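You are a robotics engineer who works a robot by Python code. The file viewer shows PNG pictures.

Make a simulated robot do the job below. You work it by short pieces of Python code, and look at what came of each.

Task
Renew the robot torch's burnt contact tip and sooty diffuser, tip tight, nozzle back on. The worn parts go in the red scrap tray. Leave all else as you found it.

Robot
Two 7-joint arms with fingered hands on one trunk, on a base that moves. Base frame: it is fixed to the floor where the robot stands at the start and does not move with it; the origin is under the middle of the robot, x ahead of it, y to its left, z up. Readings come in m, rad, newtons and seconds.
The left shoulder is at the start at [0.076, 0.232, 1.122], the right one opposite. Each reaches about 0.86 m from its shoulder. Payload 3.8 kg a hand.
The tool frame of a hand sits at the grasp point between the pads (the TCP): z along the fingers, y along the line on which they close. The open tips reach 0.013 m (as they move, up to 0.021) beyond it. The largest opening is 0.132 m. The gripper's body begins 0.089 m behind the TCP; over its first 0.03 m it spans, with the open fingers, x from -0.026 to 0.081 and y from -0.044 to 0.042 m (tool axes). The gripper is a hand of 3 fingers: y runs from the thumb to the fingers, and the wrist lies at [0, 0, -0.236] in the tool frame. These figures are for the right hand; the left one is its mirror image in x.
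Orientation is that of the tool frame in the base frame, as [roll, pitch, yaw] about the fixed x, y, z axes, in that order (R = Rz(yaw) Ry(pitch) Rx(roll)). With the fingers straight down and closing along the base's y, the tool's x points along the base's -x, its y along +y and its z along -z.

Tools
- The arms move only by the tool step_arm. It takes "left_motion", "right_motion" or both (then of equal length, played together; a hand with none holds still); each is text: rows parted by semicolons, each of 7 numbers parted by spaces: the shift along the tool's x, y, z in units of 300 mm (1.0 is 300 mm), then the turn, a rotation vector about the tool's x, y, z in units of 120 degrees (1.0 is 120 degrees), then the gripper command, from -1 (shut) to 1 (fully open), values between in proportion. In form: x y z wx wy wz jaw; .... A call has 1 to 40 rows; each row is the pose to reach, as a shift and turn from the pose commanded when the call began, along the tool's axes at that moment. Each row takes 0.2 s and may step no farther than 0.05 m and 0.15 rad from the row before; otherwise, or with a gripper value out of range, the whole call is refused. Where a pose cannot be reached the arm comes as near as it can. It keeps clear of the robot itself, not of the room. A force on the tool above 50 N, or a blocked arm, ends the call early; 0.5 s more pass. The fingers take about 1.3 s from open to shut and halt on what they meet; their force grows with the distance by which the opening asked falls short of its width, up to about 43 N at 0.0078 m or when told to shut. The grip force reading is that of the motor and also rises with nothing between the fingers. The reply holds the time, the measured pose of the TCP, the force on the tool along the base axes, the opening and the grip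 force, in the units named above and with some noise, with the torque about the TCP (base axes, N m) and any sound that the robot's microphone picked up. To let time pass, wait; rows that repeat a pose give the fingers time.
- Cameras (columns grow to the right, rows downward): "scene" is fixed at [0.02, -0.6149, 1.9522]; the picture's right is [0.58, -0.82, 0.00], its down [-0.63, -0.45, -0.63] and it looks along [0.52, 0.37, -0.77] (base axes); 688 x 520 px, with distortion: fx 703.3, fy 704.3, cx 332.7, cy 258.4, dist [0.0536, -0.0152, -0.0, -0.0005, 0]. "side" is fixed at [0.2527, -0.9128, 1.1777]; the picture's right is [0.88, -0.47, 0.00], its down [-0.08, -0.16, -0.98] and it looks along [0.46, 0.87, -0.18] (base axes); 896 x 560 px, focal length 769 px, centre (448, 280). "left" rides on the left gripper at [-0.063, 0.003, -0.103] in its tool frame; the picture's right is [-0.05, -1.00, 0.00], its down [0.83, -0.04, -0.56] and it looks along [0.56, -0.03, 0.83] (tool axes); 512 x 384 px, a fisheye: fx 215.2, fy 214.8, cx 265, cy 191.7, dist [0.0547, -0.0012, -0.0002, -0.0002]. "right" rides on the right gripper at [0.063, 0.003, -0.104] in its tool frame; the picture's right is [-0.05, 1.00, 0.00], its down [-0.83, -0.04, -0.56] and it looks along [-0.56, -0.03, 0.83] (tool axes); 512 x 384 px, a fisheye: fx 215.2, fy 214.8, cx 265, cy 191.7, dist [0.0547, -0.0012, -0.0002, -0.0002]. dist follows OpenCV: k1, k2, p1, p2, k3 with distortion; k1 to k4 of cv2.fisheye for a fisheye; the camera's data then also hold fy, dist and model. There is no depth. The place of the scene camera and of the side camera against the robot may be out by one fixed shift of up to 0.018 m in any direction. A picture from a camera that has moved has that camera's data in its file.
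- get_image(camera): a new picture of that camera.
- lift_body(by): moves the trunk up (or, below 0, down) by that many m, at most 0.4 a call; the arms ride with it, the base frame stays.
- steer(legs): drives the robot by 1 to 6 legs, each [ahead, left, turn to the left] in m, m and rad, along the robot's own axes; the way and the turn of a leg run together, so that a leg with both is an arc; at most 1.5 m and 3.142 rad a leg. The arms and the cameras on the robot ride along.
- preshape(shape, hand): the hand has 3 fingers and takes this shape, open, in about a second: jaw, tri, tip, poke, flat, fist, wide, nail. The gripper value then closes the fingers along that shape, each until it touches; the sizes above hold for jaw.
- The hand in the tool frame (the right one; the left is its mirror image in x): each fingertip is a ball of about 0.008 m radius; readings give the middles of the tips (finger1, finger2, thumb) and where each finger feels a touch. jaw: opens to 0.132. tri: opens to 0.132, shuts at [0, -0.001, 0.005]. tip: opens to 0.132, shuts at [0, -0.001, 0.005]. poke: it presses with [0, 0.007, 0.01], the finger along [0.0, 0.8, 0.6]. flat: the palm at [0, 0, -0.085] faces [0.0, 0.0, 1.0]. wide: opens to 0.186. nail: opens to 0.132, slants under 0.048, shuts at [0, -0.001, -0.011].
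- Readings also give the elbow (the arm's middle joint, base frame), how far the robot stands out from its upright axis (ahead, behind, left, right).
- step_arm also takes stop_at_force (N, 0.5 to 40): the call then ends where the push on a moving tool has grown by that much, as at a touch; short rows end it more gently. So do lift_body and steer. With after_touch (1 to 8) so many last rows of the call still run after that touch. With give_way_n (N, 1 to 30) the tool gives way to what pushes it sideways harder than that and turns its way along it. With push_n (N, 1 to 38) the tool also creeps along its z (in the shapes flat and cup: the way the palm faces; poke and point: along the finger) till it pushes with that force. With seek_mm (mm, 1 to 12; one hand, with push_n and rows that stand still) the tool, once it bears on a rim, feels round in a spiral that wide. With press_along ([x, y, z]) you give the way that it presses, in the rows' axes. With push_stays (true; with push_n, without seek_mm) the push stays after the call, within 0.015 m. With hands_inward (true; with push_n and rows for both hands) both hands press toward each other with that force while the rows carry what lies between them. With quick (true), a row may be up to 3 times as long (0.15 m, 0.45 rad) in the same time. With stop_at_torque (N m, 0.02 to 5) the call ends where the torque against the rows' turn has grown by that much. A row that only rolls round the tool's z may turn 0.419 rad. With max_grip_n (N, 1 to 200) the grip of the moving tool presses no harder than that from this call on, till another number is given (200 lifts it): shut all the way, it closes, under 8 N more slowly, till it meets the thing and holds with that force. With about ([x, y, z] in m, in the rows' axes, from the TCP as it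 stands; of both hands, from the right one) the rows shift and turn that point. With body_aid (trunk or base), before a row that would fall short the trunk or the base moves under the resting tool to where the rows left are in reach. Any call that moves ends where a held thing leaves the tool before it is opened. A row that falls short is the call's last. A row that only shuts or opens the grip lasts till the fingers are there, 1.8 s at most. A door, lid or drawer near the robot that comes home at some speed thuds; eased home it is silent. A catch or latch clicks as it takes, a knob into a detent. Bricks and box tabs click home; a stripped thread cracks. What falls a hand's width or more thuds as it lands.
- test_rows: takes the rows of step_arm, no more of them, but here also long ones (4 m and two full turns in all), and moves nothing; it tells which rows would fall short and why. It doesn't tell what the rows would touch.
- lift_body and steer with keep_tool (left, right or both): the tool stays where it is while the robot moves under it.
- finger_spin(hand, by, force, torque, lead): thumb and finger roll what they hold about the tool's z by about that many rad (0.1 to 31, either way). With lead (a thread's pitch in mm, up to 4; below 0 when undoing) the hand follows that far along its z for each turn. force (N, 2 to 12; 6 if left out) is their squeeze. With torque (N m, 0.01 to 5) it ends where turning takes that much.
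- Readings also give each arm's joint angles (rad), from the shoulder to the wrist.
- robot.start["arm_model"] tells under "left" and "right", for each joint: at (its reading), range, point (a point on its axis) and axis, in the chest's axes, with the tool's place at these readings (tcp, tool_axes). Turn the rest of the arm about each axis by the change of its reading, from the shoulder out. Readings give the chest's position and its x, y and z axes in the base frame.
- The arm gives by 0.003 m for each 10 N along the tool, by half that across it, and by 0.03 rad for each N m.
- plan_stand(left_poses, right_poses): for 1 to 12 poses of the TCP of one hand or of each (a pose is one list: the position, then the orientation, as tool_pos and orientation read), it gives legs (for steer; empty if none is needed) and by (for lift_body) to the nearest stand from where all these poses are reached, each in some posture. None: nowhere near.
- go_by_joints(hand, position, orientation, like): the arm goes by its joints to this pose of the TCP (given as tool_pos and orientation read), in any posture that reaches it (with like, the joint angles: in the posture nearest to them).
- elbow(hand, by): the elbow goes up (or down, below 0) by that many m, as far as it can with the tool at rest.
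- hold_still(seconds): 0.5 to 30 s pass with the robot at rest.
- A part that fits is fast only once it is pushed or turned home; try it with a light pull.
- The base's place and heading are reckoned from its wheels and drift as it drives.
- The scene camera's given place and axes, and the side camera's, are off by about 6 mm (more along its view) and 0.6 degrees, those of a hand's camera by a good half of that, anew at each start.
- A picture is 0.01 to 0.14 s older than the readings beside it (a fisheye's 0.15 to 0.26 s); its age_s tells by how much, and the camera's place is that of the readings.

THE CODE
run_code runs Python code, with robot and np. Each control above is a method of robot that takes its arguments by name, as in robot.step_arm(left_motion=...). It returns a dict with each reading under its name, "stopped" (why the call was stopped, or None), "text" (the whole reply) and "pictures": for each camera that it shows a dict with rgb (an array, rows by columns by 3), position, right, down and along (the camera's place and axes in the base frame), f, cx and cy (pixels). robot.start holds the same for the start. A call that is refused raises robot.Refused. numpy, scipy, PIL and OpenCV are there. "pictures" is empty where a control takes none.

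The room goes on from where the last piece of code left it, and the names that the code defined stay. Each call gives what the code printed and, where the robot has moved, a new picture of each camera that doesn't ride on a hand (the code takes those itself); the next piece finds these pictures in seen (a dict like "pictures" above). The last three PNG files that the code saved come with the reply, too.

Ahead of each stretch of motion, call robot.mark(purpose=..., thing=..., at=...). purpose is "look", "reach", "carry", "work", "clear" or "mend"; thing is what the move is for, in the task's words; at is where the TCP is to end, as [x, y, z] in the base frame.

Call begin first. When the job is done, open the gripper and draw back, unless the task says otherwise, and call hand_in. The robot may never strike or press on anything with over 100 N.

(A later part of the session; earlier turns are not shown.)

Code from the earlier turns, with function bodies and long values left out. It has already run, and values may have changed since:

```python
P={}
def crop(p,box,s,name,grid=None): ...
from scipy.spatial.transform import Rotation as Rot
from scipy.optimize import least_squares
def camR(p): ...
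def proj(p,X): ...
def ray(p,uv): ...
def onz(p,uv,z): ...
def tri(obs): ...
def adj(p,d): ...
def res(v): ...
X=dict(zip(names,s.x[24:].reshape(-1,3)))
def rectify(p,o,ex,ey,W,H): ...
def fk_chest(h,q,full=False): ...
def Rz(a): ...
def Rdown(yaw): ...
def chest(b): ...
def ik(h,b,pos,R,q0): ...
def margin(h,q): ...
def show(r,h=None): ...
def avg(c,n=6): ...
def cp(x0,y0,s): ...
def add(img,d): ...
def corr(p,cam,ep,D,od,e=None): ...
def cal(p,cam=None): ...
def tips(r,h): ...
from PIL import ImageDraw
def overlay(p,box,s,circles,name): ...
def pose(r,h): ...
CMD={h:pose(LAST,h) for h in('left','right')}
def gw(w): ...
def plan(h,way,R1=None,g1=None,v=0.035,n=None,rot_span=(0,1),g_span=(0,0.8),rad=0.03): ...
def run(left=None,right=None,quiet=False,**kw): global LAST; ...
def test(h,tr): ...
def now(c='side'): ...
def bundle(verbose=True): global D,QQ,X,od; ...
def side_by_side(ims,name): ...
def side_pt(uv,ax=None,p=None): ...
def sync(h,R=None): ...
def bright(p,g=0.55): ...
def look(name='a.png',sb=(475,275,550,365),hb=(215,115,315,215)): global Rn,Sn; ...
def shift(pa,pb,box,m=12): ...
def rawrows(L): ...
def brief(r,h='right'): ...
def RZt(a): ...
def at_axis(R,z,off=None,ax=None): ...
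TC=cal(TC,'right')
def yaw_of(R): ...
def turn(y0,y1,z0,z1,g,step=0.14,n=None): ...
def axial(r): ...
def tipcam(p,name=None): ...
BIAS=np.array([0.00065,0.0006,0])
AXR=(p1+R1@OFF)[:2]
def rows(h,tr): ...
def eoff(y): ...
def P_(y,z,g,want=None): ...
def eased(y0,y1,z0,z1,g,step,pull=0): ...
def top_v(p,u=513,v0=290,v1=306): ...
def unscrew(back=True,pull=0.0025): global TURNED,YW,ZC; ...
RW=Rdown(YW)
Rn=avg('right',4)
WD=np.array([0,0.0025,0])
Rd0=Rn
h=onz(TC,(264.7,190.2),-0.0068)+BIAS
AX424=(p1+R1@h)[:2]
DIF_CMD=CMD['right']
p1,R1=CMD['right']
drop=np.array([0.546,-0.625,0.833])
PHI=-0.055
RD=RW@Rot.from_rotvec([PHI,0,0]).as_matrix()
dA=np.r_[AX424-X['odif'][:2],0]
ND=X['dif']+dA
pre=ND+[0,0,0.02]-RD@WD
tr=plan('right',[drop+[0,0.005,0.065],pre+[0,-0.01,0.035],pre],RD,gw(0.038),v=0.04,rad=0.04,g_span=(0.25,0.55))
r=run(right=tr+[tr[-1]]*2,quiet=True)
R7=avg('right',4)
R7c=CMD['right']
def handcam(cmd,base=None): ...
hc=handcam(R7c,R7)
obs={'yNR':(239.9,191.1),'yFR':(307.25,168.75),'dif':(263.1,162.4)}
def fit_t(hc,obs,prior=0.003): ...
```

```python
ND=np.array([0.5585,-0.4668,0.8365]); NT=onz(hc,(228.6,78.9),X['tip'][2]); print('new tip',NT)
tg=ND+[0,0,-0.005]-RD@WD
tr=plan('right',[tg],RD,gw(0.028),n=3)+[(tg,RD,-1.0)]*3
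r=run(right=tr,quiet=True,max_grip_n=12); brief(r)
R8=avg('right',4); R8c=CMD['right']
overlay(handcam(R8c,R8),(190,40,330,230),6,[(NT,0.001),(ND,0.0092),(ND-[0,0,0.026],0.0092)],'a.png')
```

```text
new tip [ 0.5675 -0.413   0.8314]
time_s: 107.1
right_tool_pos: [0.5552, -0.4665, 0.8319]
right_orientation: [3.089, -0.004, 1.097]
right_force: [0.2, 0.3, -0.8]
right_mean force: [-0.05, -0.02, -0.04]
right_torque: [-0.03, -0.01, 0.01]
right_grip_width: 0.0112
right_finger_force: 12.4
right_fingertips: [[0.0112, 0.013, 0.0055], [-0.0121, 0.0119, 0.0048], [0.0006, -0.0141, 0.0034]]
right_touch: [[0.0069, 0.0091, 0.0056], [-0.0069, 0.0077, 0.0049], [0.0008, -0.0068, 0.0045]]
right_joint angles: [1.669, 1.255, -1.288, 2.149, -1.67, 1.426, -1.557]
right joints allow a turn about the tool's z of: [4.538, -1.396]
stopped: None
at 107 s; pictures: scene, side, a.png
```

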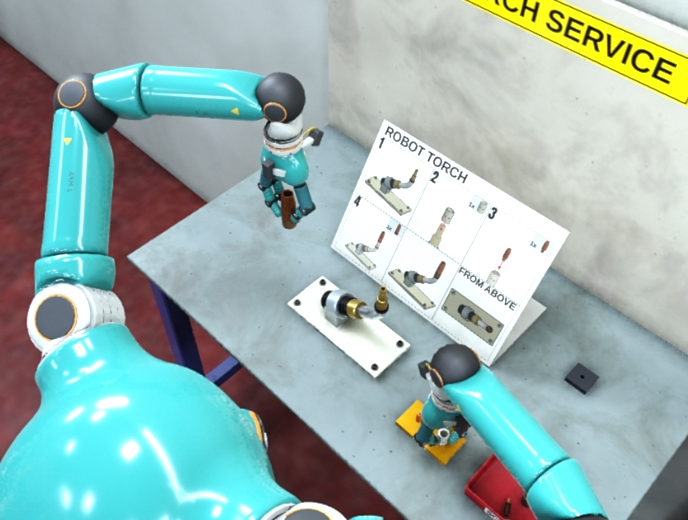

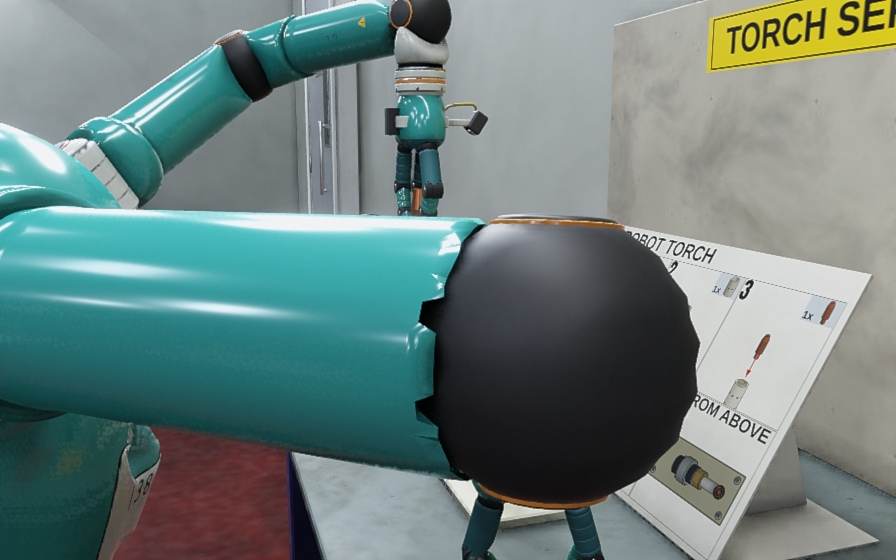

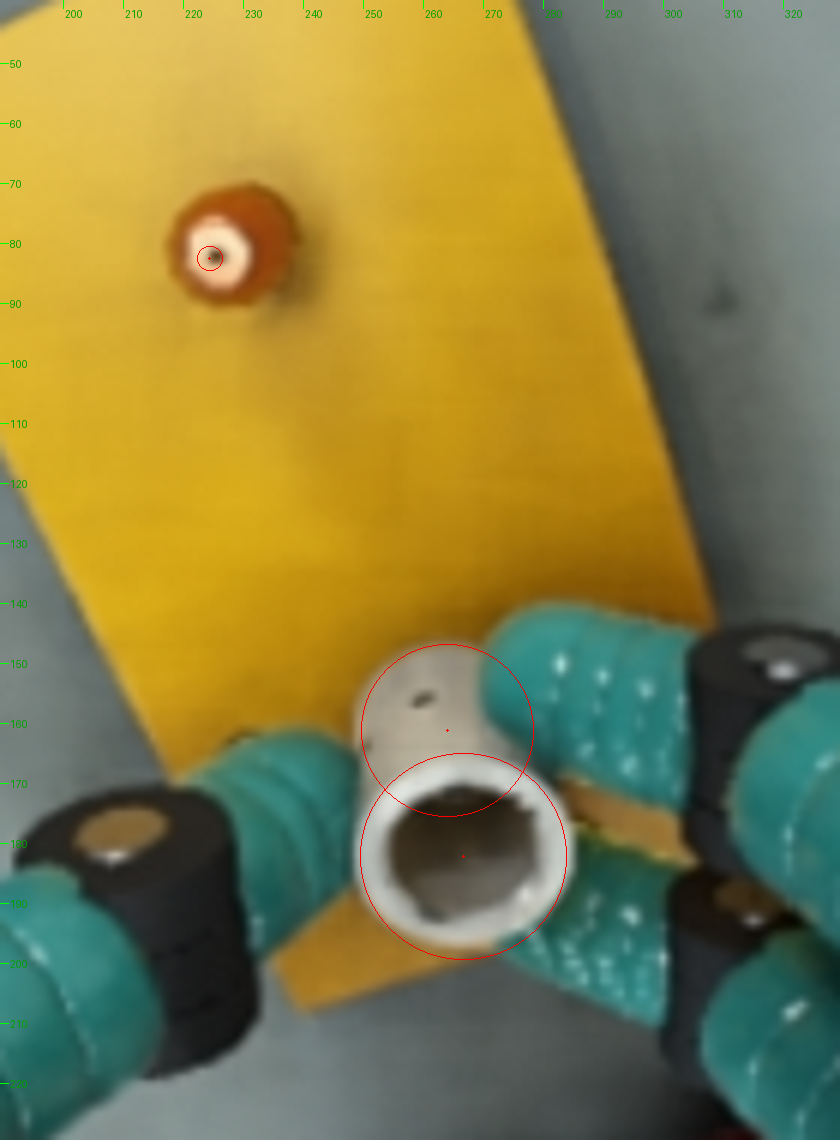

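```python
p1,R1=CMD['right']
def over(ax,z,R,want):   # TCP so that tool point `want` lies on the axis
    o=R@want; return np.r_[ax-o[:2],z]
pre=over(AX424,1.026,RD,WD)
robot.mark(purpose='carry',thing='new diffuser',at=over(AX424,0.993,RD,WD).tolist())
tr=plan('right',[p1+[0,0,0.075],[0.625,-0.335,1.045],pre+[0,0,0.022],pre],RD,-1.0,v=0.036,rad=0.035)
print(np.array([t[0] for t in tr]))
r=run(right=tr+[tr[-1]]*2,quiet=True); brief(r)
look(hb=(215,115,315,215),sb=(480,280,545,360))
```

```text
[[ 0.5563 -0.4657  0.8362]
 [ 0.5563 -0.4657  0.8506]
 [ 0.5563 -0.4655  0.8746]
 [ 0.5598 -0.459   0.9058]
 [ 0.5692 -0.4411  0.9324]
 [ 0.5806 -0.4195  0.9554]
 [ 0.592  -0.3978  0.9784]
 [ 0.6034 -0.3761  1.0014]
 [ 0.6148 -0.3543  1.0242]
 [ 0.6276 -0.3286  1.0413]
 [ 0.6411 -0.2998  1.0466]
 [ 0.6509 -0.2784  1.0434]
 [ 0.6527 -0.2743  1.0308]
 [ 0.6527 -0.2743  1.026 ]]
time_s: 110.4
right_tool_pos: [0.6497, -0.2743, 1.0279]
right_orientation: [3.089, -0.004, 1.097]
right_force: [-0.2, 0.7, -1.0]
right_mean force: [-0.34, -0.31, -0.38]
right_torque: [-0.02, 0.04, -0.01]
right_grip_width: 0.0118
right_finger_force: 12.3
right_fingertips: [[0.0122, 0.0119, 0.0048], [-0.0126, 0.0113, 0.0044], [0.0006, -0.0141, 0.0034]]
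right_touch: [[0.0084, 0.0083, 0.0042], [-0.0071, 0.0068, 0.0038], [0.0005, -0.0067, 0.0046]]
right_joint angles: [2.143, 0.644, -1.185, 1.48, -1.403, 1.759, -1.51]
right joints allow a turn about the tool's z of: [5.061, -1.396]
stopped: None
at 110 s; pictures: scene, side, a.png
```

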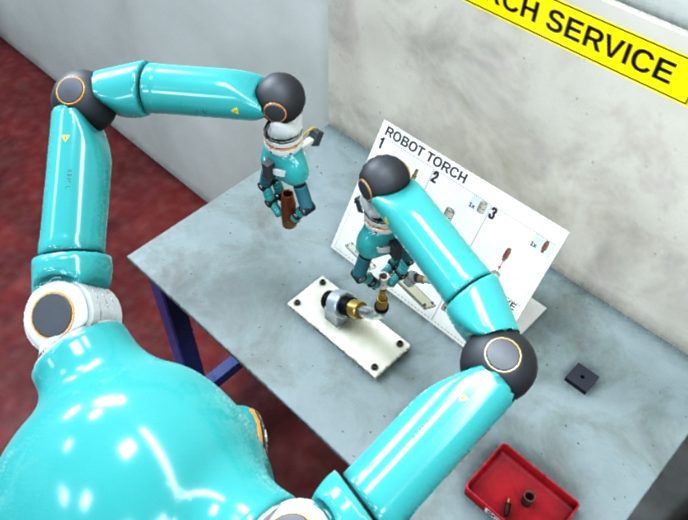

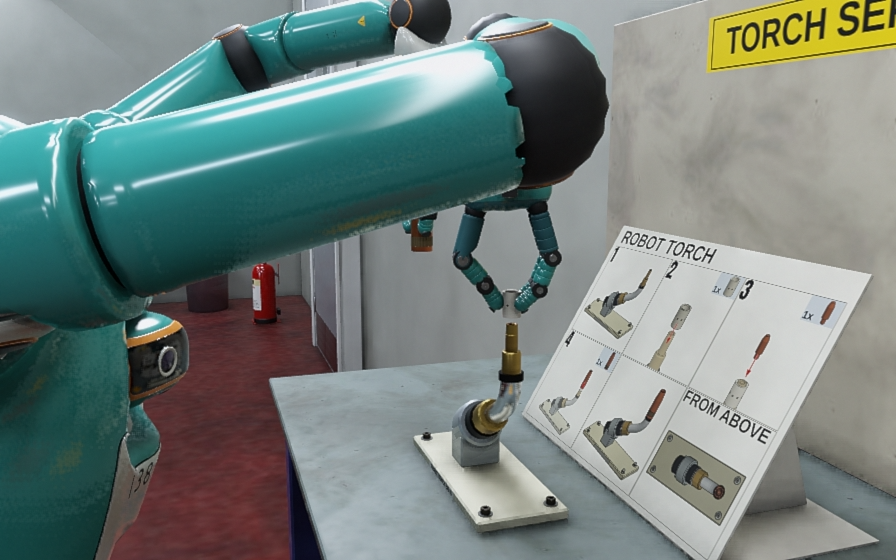

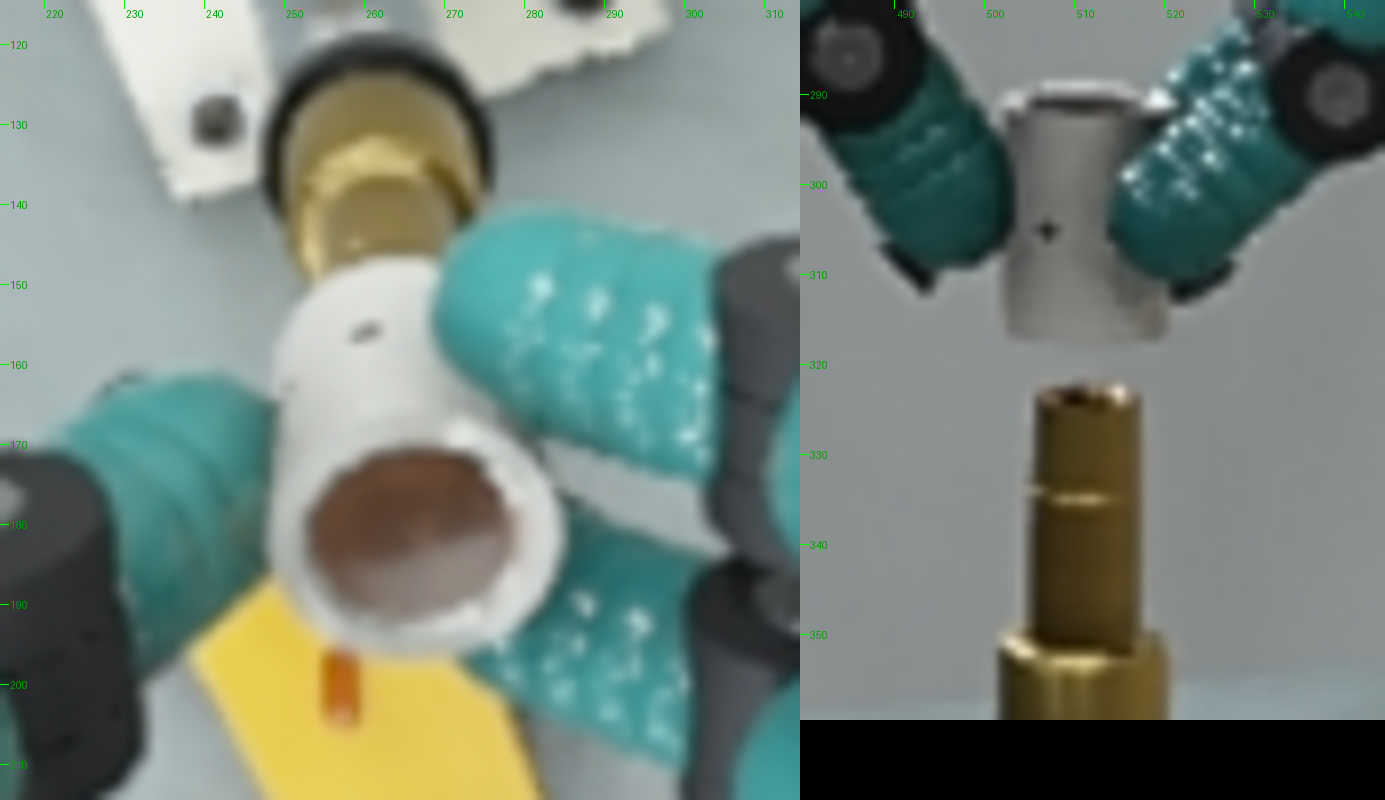

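```python
def circ(c,r,n=180): 
    a=np.linspace(0,2*np.pi,n); return np.array(c)+r*np.c_[np.cos(a),np.sin(a),0*a]
def topedge(hc,ax,z,r):
    uv=proj(hc,circ(np.r_[ax,z],r,720)); return uv[:,1].min(),(uv[:,0].min()+uv[:,0].max())/2
def axis_from_ring(hc,v,u,z=0.9410,r=0.013):
    s=least_squares(lambda a:np.array(topedge(hc,a,z,r))-[v,u],AXR,x_scale=0.001,diff_step=1e-4); return s.x
# check on the picture with the bare holder top in view
hc0=handcam(DIF_CMD,Rd0); print('holder',onz(hc0,(264.7,190.2),1.000)[:2],'ring',axis_from_ring(hc0,133.25,264.3))
for dz in (0,0.002):
    cmd=(CMD['right'][0]+[0,0,dz],CMD['right'][1]); hc=handcam(cmd,Rn)
    a=axis_from_ring(hc,118.75,261.9); a2=axis_from_ring(hc,131.4,261.9,0.972,0.0096)
    zt=cmd[0][2]+0.0053; top=onz(hc,(266.25,181.1),zt); bot=axis_from_ring(hc,146.5,264.0,zt-0.026,0.0093)
    print(dz,'axis',a,a2,'dif top',top[:2],'dif bottom',bot,'tool xy of axis-bottom',(RW.T@np.r_[a-bot,0])[:2],(RW.T@np.r_[a-top[:2],0])[:2])
print(side_pt((511,290.7)),side_pt((511,316.3)),side_pt((511.5,323.7)),side_pt((510.5,380)))
```

```text
holder [ 0.655  -0.2753] ring [ 0.6544 -0.2758]
0 axis [ 0.6553 -0.2775] [ 0.6549 -0.2756] dif top [ 0.6551 -0.2746] dif bottom [ 0.6554 -0.2746] tool xy of axis-bottom [-0.0026  0.0013] [-0.0025  0.0015]
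0.002 axis [ 0.6552 -0.278 ] [ 0.6546 -0.2762] dif top [ 0.6551 -0.2746] dif bottom [ 0.6554 -0.2746] tool xy of axis-bottom [-0.0031  0.0014] [-0.003   0.0016]
[ 0.6534 -0.2738  1.0339] [ 0.6537 -0.274   1.0076] [ 0.6542 -0.2744  0.9999] [ 0.654  -0.2742  0.9406]
at 110 s; pictures: none, as the robot has not moved
```

```python
R9=avg('right',8); R9c=CMD['right']; C9=avg('scene',10)
def drawpts(p,box,s,curves,pts,name=None):
    im=crop(p,box,s,None,10); d=ImageDraw.Draw(im); f=lambda P3:[tuple(x) for x in (proj(p,P3)-box[:2]+.5)*s]
    for c in curves: d.line(f(c),fill=(255,0,0))
    for x,y in f(np.array(pts)): d.line([x-5,y,x+5,y],fill=(255,0,0)); d.line([x,y-5,x,y+5],fill=(255,0,0))
    if name: im.save(name)
    return im
def torch(ax): return [circ(np.r_[ax,z],r) for z,r in[(0.941,0.013),(0.972,0.0096),(0.972,0.0062),(1.0,0.0058)]]
pts=[X[n]+dA for n in('bFR','bNR','bFL','bNL','pFR','pNR')]+[NT]
ax=X['odif'][:2]+dA[:2]
side_by_side([drawpts(handcam(DIF_CMD,bright(Rd0,0.8)),(195,15,315,225),5,torch(ax),pts),drawpts(handcam(R9c,bright(R9,0.8)),(195,15,315,225),5,torch(ax),pts)],'a.png')
crop(C9,(365,262,402,318),18,'b.png',10)
```

```text
at 110 s; pictures: a.png, b.png
```

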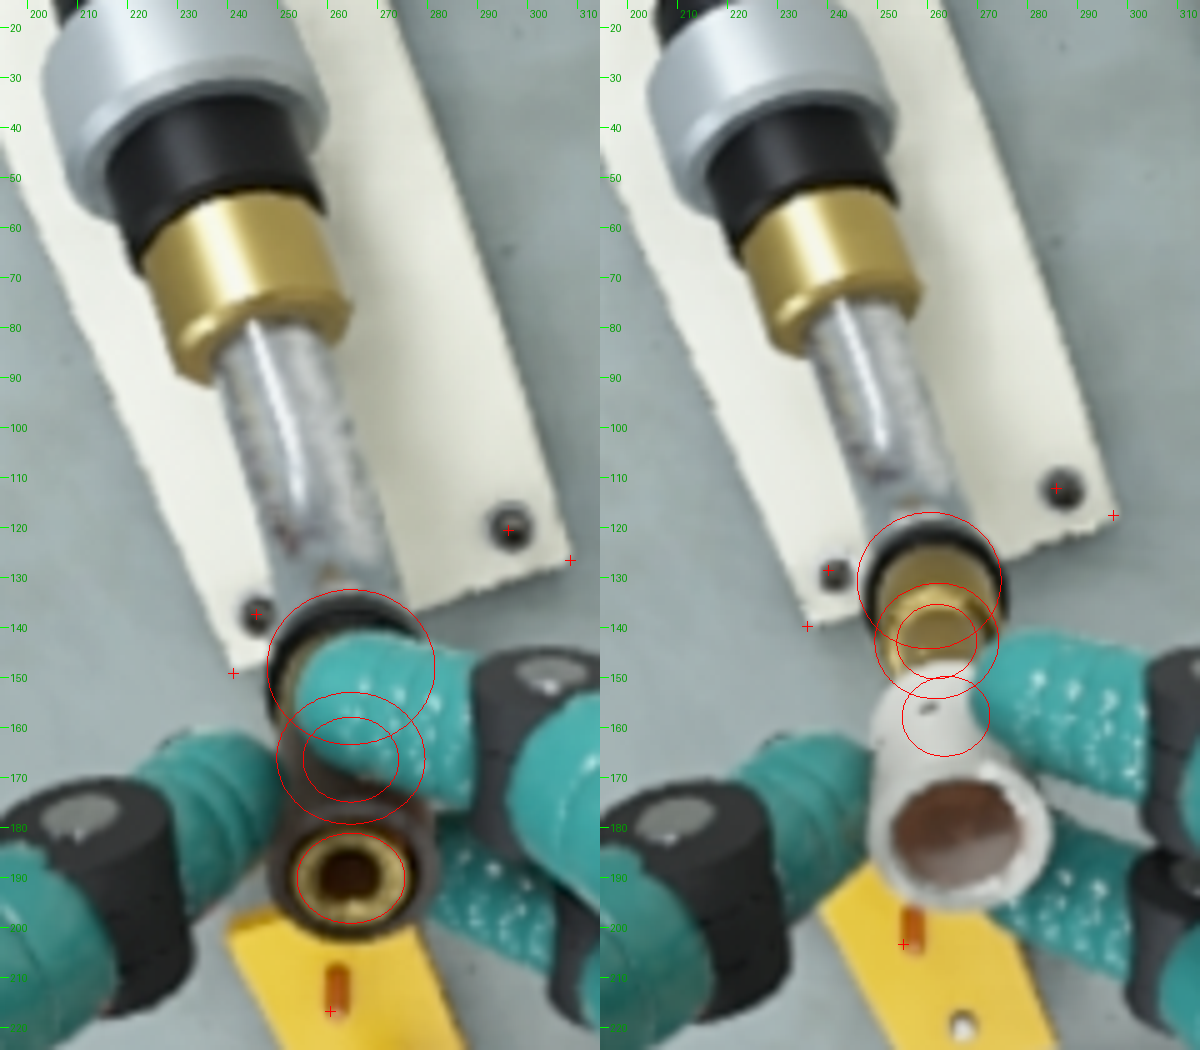

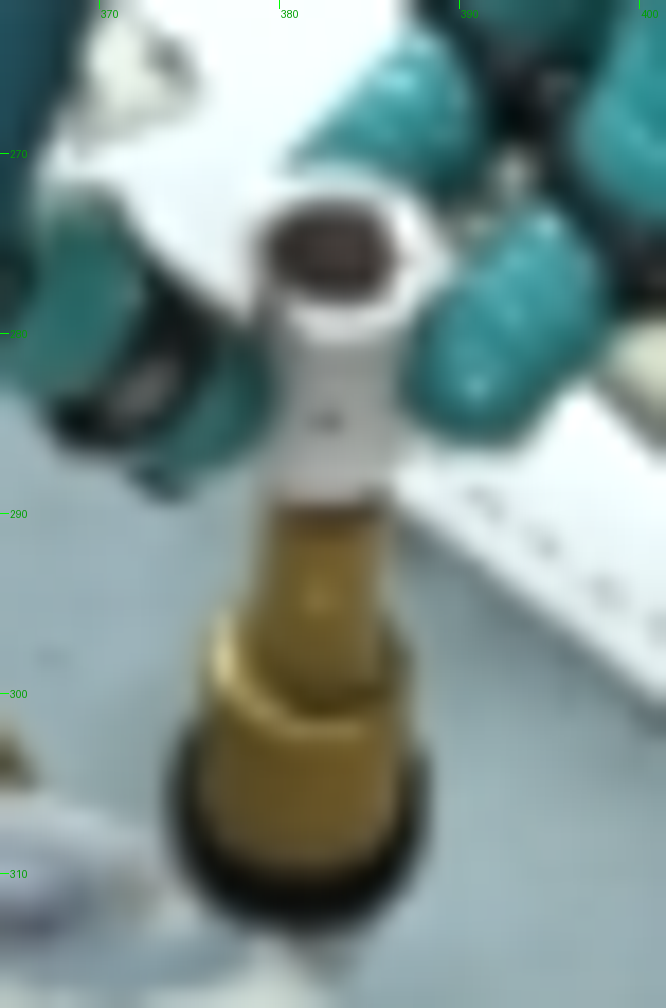

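```python
p1,R1=CMD['right']; p2=p1+RW@np.array([-0.0017,0.0005,0])
robot.mark(purpose='work',thing='new diffuser',at=[float(p2[0]),float(p2[1]),0.992])
tr=[(p2+[0,0,-0.002],RD,-1.0)]+[(p2+[0,0,-0.002-0.003*k],RD,-1.0) for k in range(1,7)]
r=run(right=tr,quiet=True,stop_at_force=3); brief(r)
look(hb=(215,115,315,215),sb=(480,290,545,370))
```

```text
time_s: 112.1
right_tool_pos: [0.6506, -0.2752, 1.0063]
right_orientation: [3.089, -0.004, 1.097]
right_force: [-0.3, -0.4, 0.1]
right_torque: [0.02, 0.0, -0.01]
right_grip_width: 0.0119
right_finger_force: 12.0
right_fingertips: [[0.0123, 0.0118, 0.0034], [-0.0126, 0.0113, 0.0044], [0.0006, -0.0141, 0.0034]]
right_touch: [[0.0077, 0.0083, 0.0043], [-0.0072, 0.007, 0.0035], [0.0014, -0.0066, 0.0038]]
right_joint angles: [2.108, 0.653, -1.197, 1.515, -1.426, 1.73, -1.497]
right joints allow a turn about the tool's z of: [4.538, -1.396]
stopped: None
at 112 s; pictures: scene, side, a.png
```

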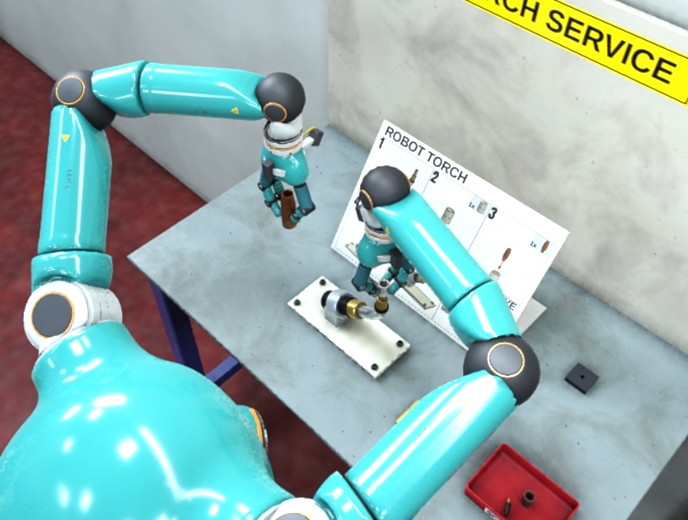

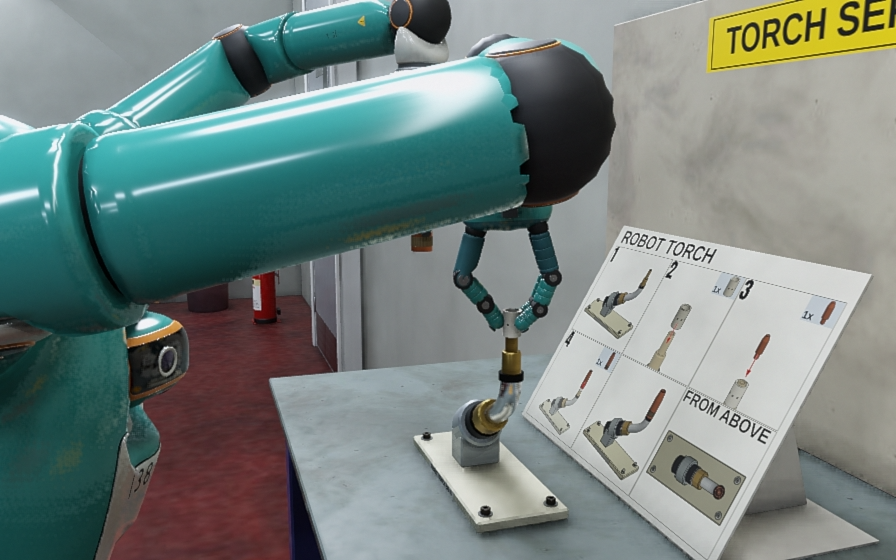

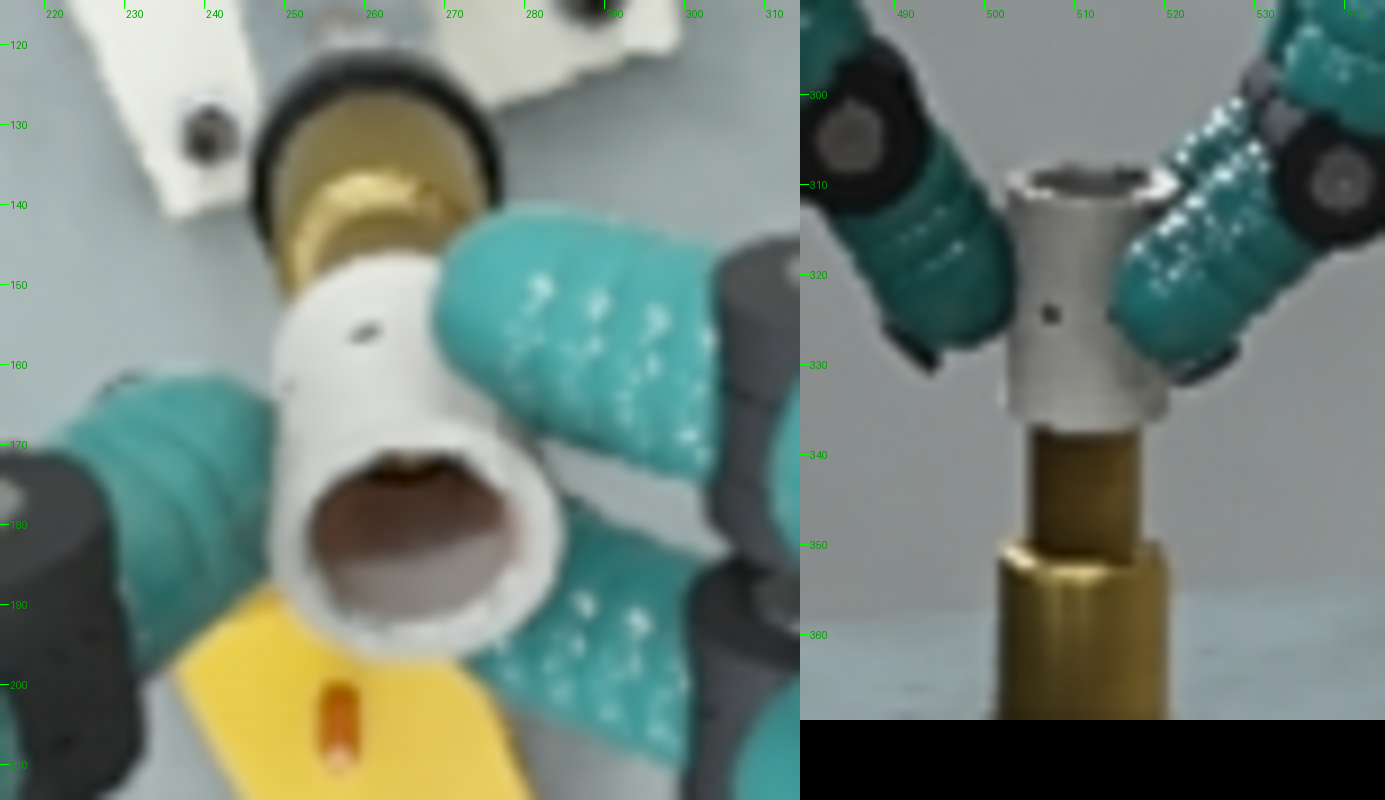

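```python
p1,R1=CMD['right']
tr=[(p1+[0,0,-d],RD,-1.0) for d in (0.004,0.008,0.012,0.015,0.017,0.0178,0.0178,0.0178)]
r=run(right=tr,quiet=True,stop_at_force=8); brief(r)
look(hb=(215,115,315,215),sb=(480,300,545,380)); R10=Rn; R10c=CMD['right']
```

```text
time_s: 113.9
right_tool_pos: [0.6509, -0.2741, 0.9926]
right_orientation: [3.089, -0.004, 1.097]
right_force: [-1.0, 0.8, 4.6]
right_mean force: [-0.25, 0.58, 3.76]
right_torque: [0.01, 0.0, 0.01]
right_grip_width: 0.0121
right_finger_force: 12.4
right_fingertips: [[0.0123, 0.0118, 0.0034], [-0.0115, 0.0113, 0.0046], [0.0006, -0.0141, 0.0034]]
right_touch: [[0.0077, 0.0079, 0.0042], [-0.0069, 0.0071, 0.0042], [0.0008, -0.0073, 0.0043]]
right_joint angles: [2.122, 0.661, -1.241, 1.532, -1.417, 1.688, -1.492]
right joints allow a turn about the tool's z of: [4.538, -1.396]
stopped: None
at 114 s; pictures: scene, side, a.png
```

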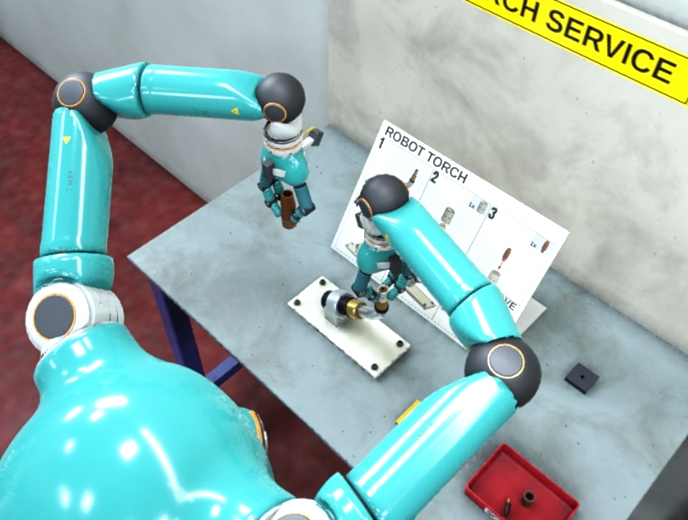

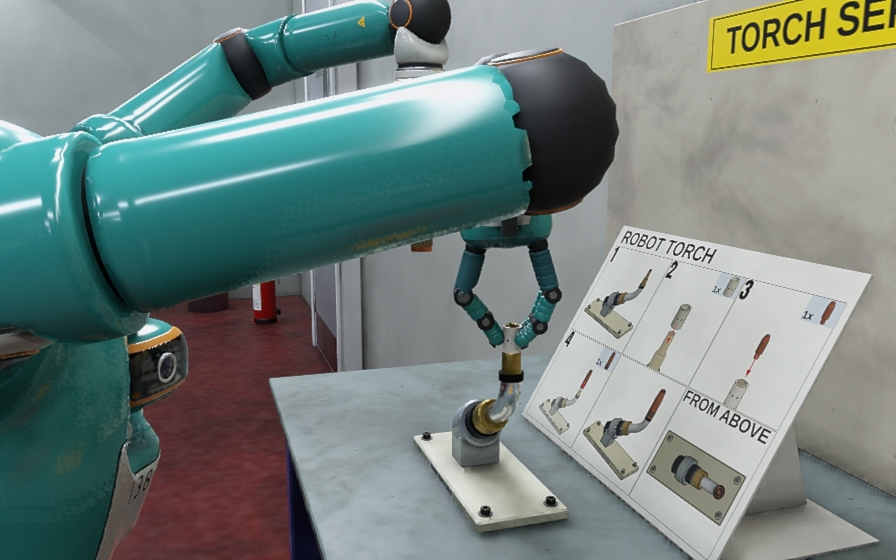

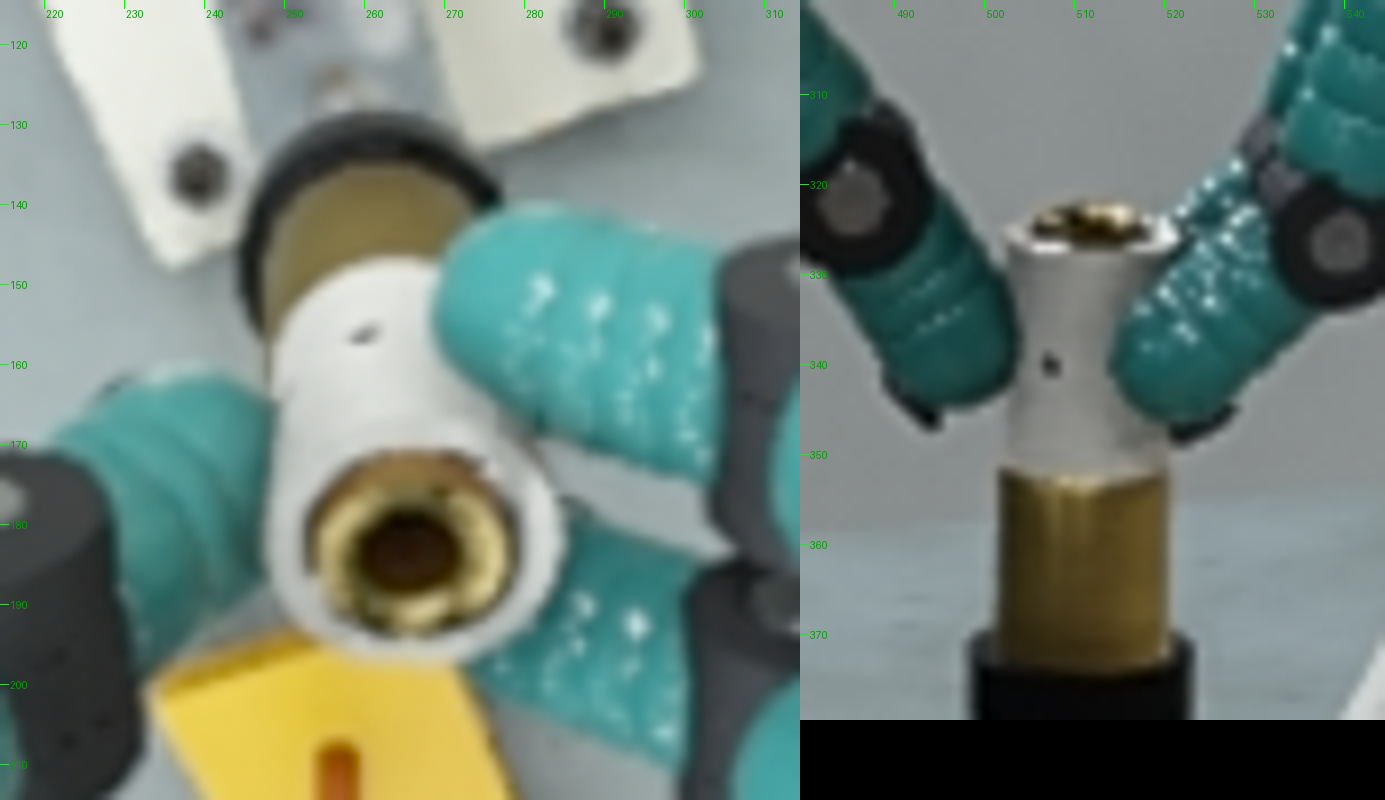

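```python
p1,R1=CMD['right']
robot.mark(purpose='clear',thing='new diffuser',at=[float(p1[0]),float(p1[1]),1.03])
r=run(right=[(p1+[0,0,0.002],RD,gw(0.032))],quiet=True)
W1=np.array([0.0062,0.0029,0.004]); TILT=0.07*np.array([-0.835,0.55,0])
def RT(y,k=1.0): return Rdown(y)@Rot.from_rotvec(TILT*k).as_matrix()
YW=5.4; RTP=RT(YW); NT=np.array([0.5677,-0.4131,0.833])
pre=over(NT[:2],0.846,RTP,W1)
robot.mark(purpose='reach',thing='new contact tip',at=over(NT[:2],0.828,RTP,W1).tolist())
p1=CMD['right'][0]
tr=plan('right',[p1+[0,0,0.045],[0.615,-0.345,1.01],pre+[0,0,0.06],pre],RTP,gw(0.024),v=0.036,rad=0.03,rot_span=(0.1,0.95),g_span=(0.3,0.6))
print(np.array([t[0] for t in tr])); test('right',tr)
r=run(right=tr+[tr[-1]]*2,quiet=True); brief(r)
R11=avg('right',5); R11c=CMD['right']
hc=handcam(R11c,R11)
drawpts(hc,(150,60,400,260),5,[circ(NT,0.003),circ(NT-[0,0,0.022],0.0046)],[X[n]+dA for n in('yNR','yFR','yNL','yFL')]+[NT,ND-[0,0,0.025]],'a.png')
side_by_side([crop(avg('scene',6),(365,262,402,318),12,None,10)],'b.png')
```

```text
[[ 0.6524 -0.276   0.9944]
 [ 0.6524 -0.276   1.0069]
 [ 0.6499 -0.2807  1.026 ]
 [ 0.637  -0.3045  1.0248]
 [ 0.6238 -0.3287  1.0153]
 [ 0.6116 -0.3502  1.0001]
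 [ 0.6014 -0.3674  0.9789]
 [ 0.5916 -0.3834  0.9567]
 [ 0.5818 -0.3995  0.9344]
 [ 0.5732 -0.4136  0.9105]
 [ 0.5695 -0.4197  0.8835]
 [ 0.5693 -0.42    0.8627]
 [ 0.5693 -0.42    0.8502]
 [ 0.5693 -0.42    0.846 ]]
every row is in reach
right fingertips at the last pose, as now bent (base frame): [[0.574, -0.398, 0.843], [0.589, -0.417, 0.842], [0.553, -0.432, 0.841]]
time_s: 118.1
right_tool_pos: [0.5675, -0.4173, 0.8464]
right_orientation: [3.087, -0.04, 2.263]
right_force: [0.2, 0.2, -0.2]
right_mean force: [-0.1, -0.09, -0.06]
right_torque: [0.0, 0.01, -0.03]
right_grip_width: 0.0243
right_finger_force: 0.0
right_fingertips: [[0.0124, 0.02, 0.0043], [-0.0122, 0.0211, 0.0058], [-0.0001, -0.0209, 0.0035]]
right_joint angles: [1.623, 1.127, -1.19, 2.063, -1.62, 1.457, -2.707]
right joints allow a turn about the tool's z of: [5.585, -0.175]
stopped: None
at 118 s; pictures: scene, side, a.png, b.png
```

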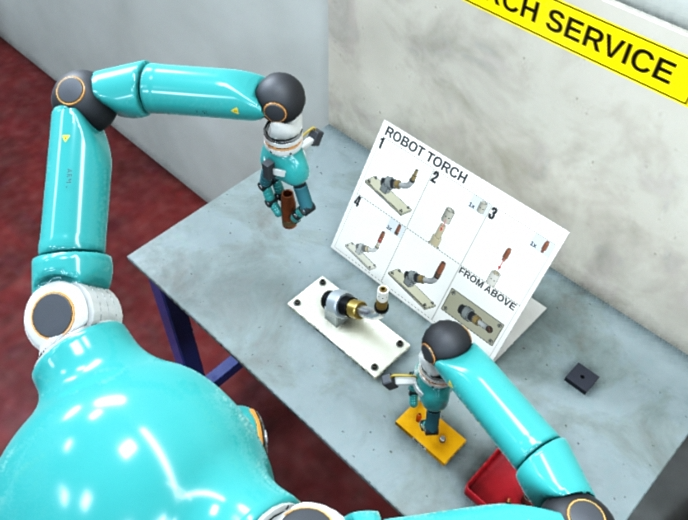

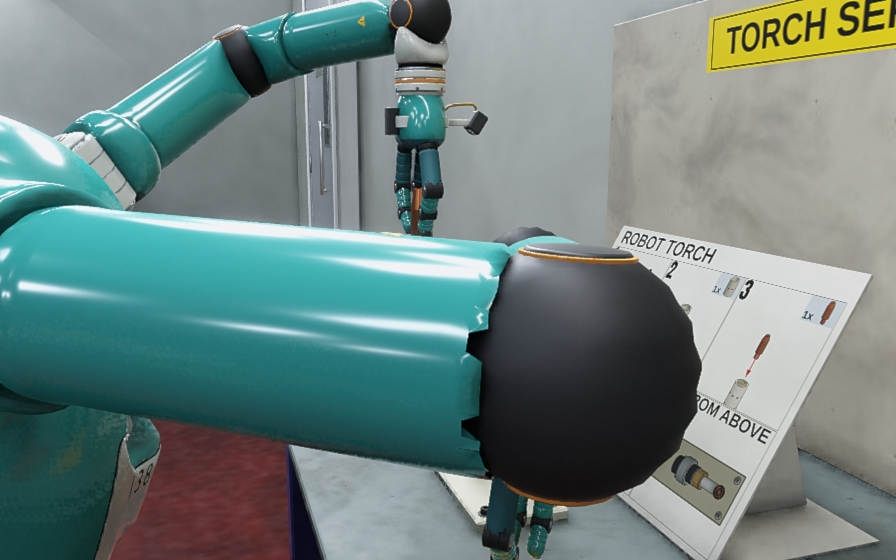

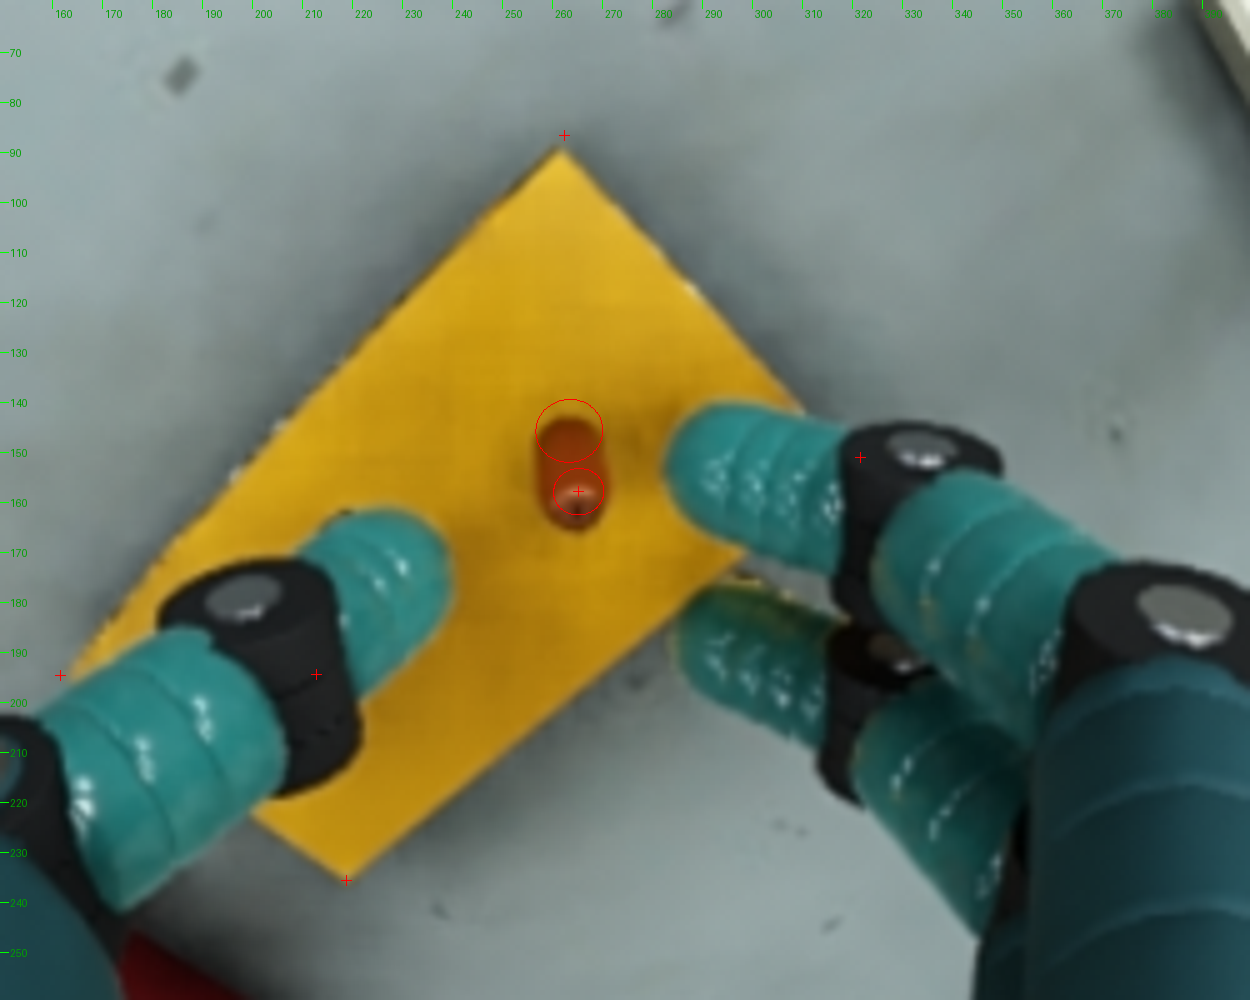

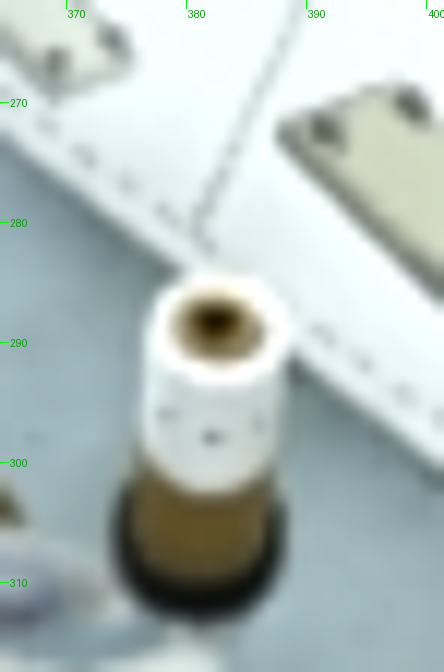

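```python
NT=onz(hc,(264.9,161.6),0.834); print(NT, axis_from_ring(hc,142.7,263.6,0.8119,0.0046))
tg=over(NT[:2],0.829,RTP,W1)
r=run(right=plan('right',[tg],RTP,gw(0.019),n=3)+[(tg,RTP,gw(0.019))]*2,quiet=True); brief(r)
R12=avg('right',5); R12c=CMD['right']; hc=handcam(R12c,R12)
side_by_side([crop(R12,(230,130,300,200),10,None,10),drawpts(hc,(230,130,300,200),10,[circ(NT,0.003),circ(NT-[0,0,0.022],0.0046)],[NT])],'a.png')
```

```text
[ 0.5686 -0.4149  0.834 ] [ 0.569  -0.4147]
time_s: 119.3
right_tool_pos: [0.5687, -0.421, 0.8288]
right_orientation: [3.086, -0.039, 2.259]
right_force: [-0.4, -0.2, -0.3]
right_mean force: [0.05, 0.07, 0.1]
right_torque: [0.02, -0.02, 0.0]
right_grip_width: 0.0184
right_finger_force: 0.1
right_fingertips: [[0.0124, 0.0177, 0.0054], [-0.0115, 0.0169, 0.0053], [-0.0002, -0.0162, 0.0044]]
right_joint angles: [1.593, 1.119, -1.206, 2.051, -1.656, 1.433, -2.717]
right joints allow a turn about the tool's z of: [5.76, -0.175]
stopped: None
at 119 s; pictures: scene, side, a.png
```

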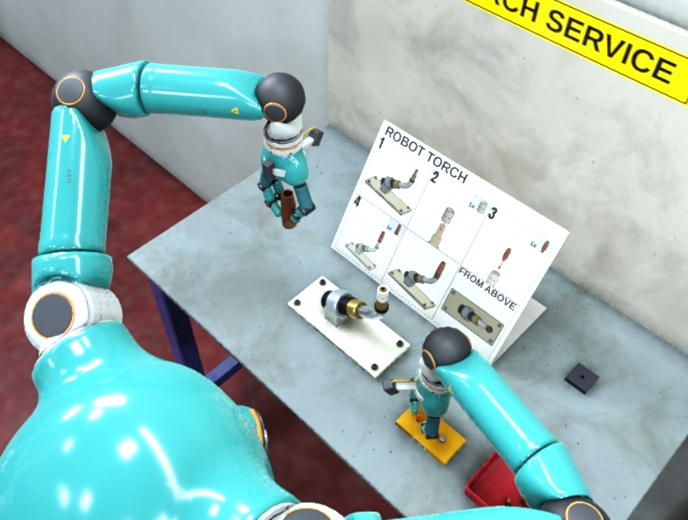

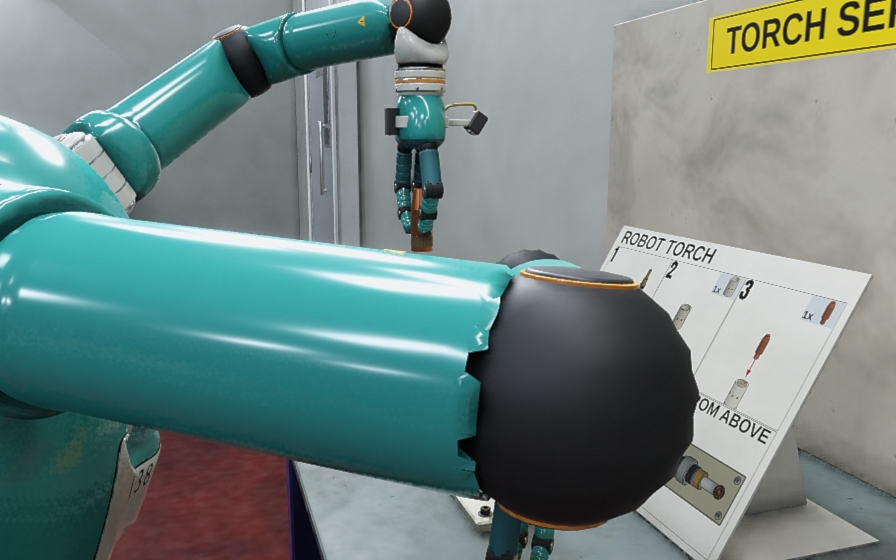

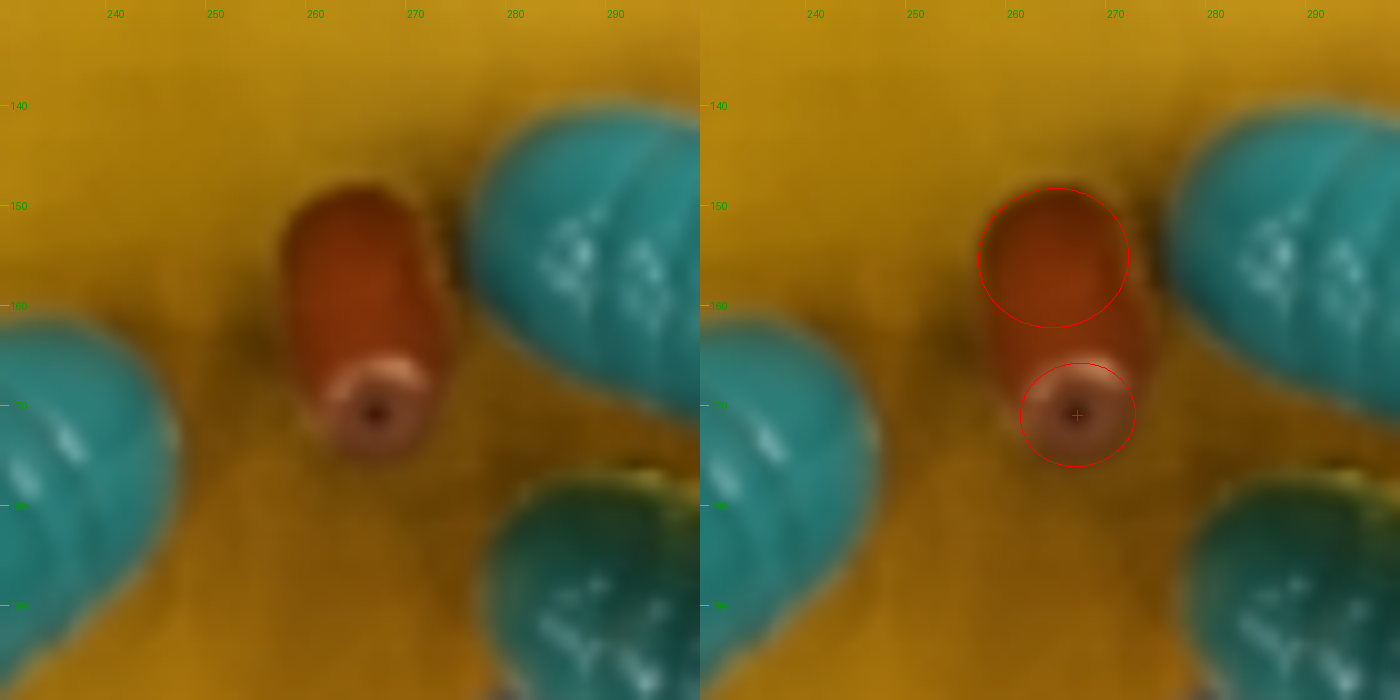

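```python
p1,R1=CMD['right']
r=run(right=[(p1,R1,-1.0)]*3,quiet=True,max_grip_n=10); brief(r)
R13=avg('right',5); hc=handcam(CMD['right'],R13)
side_by_side([crop(bright(R13,0.7),(230,130,300,200),10,None,10),drawpts(hc,(230,130,300,200),10,[circ(NT,0.003),circ(NT-[0,0,0.022],0.0046)],[NT])],'a.png')
```

```text
time_s: 121.1
right_tool_pos: [0.5687, -0.4208, 0.8287]
right_orientation: [3.086, -0.039, 2.259]
right_force: [-0.6, 0.8, 0.2]
right_mean force: [-0.11, 0.24, 0.22]
right_torque: [0.02, 0.02, 0.0]
right_grip_width: 0.0003
right_finger_force: 10.1
right_fingertips: [[0.0121, 0.011, 0.0062], [-0.0114, 0.002, 0.0034], [0.0002, -0.0071, 0.0027]]
right_touch: [[0.0079, 0.0062, 0.006], -, [0.0033, -0.0015, 0.0035]]
right_joint angles: [1.593, 1.119, -1.206, 2.051, -1.656, 1.433, -2.717]
right joints allow a turn about the tool's z of: [5.76, -0.175]
stopped: None
at 121 s; pictures: scene, side, a.png
```

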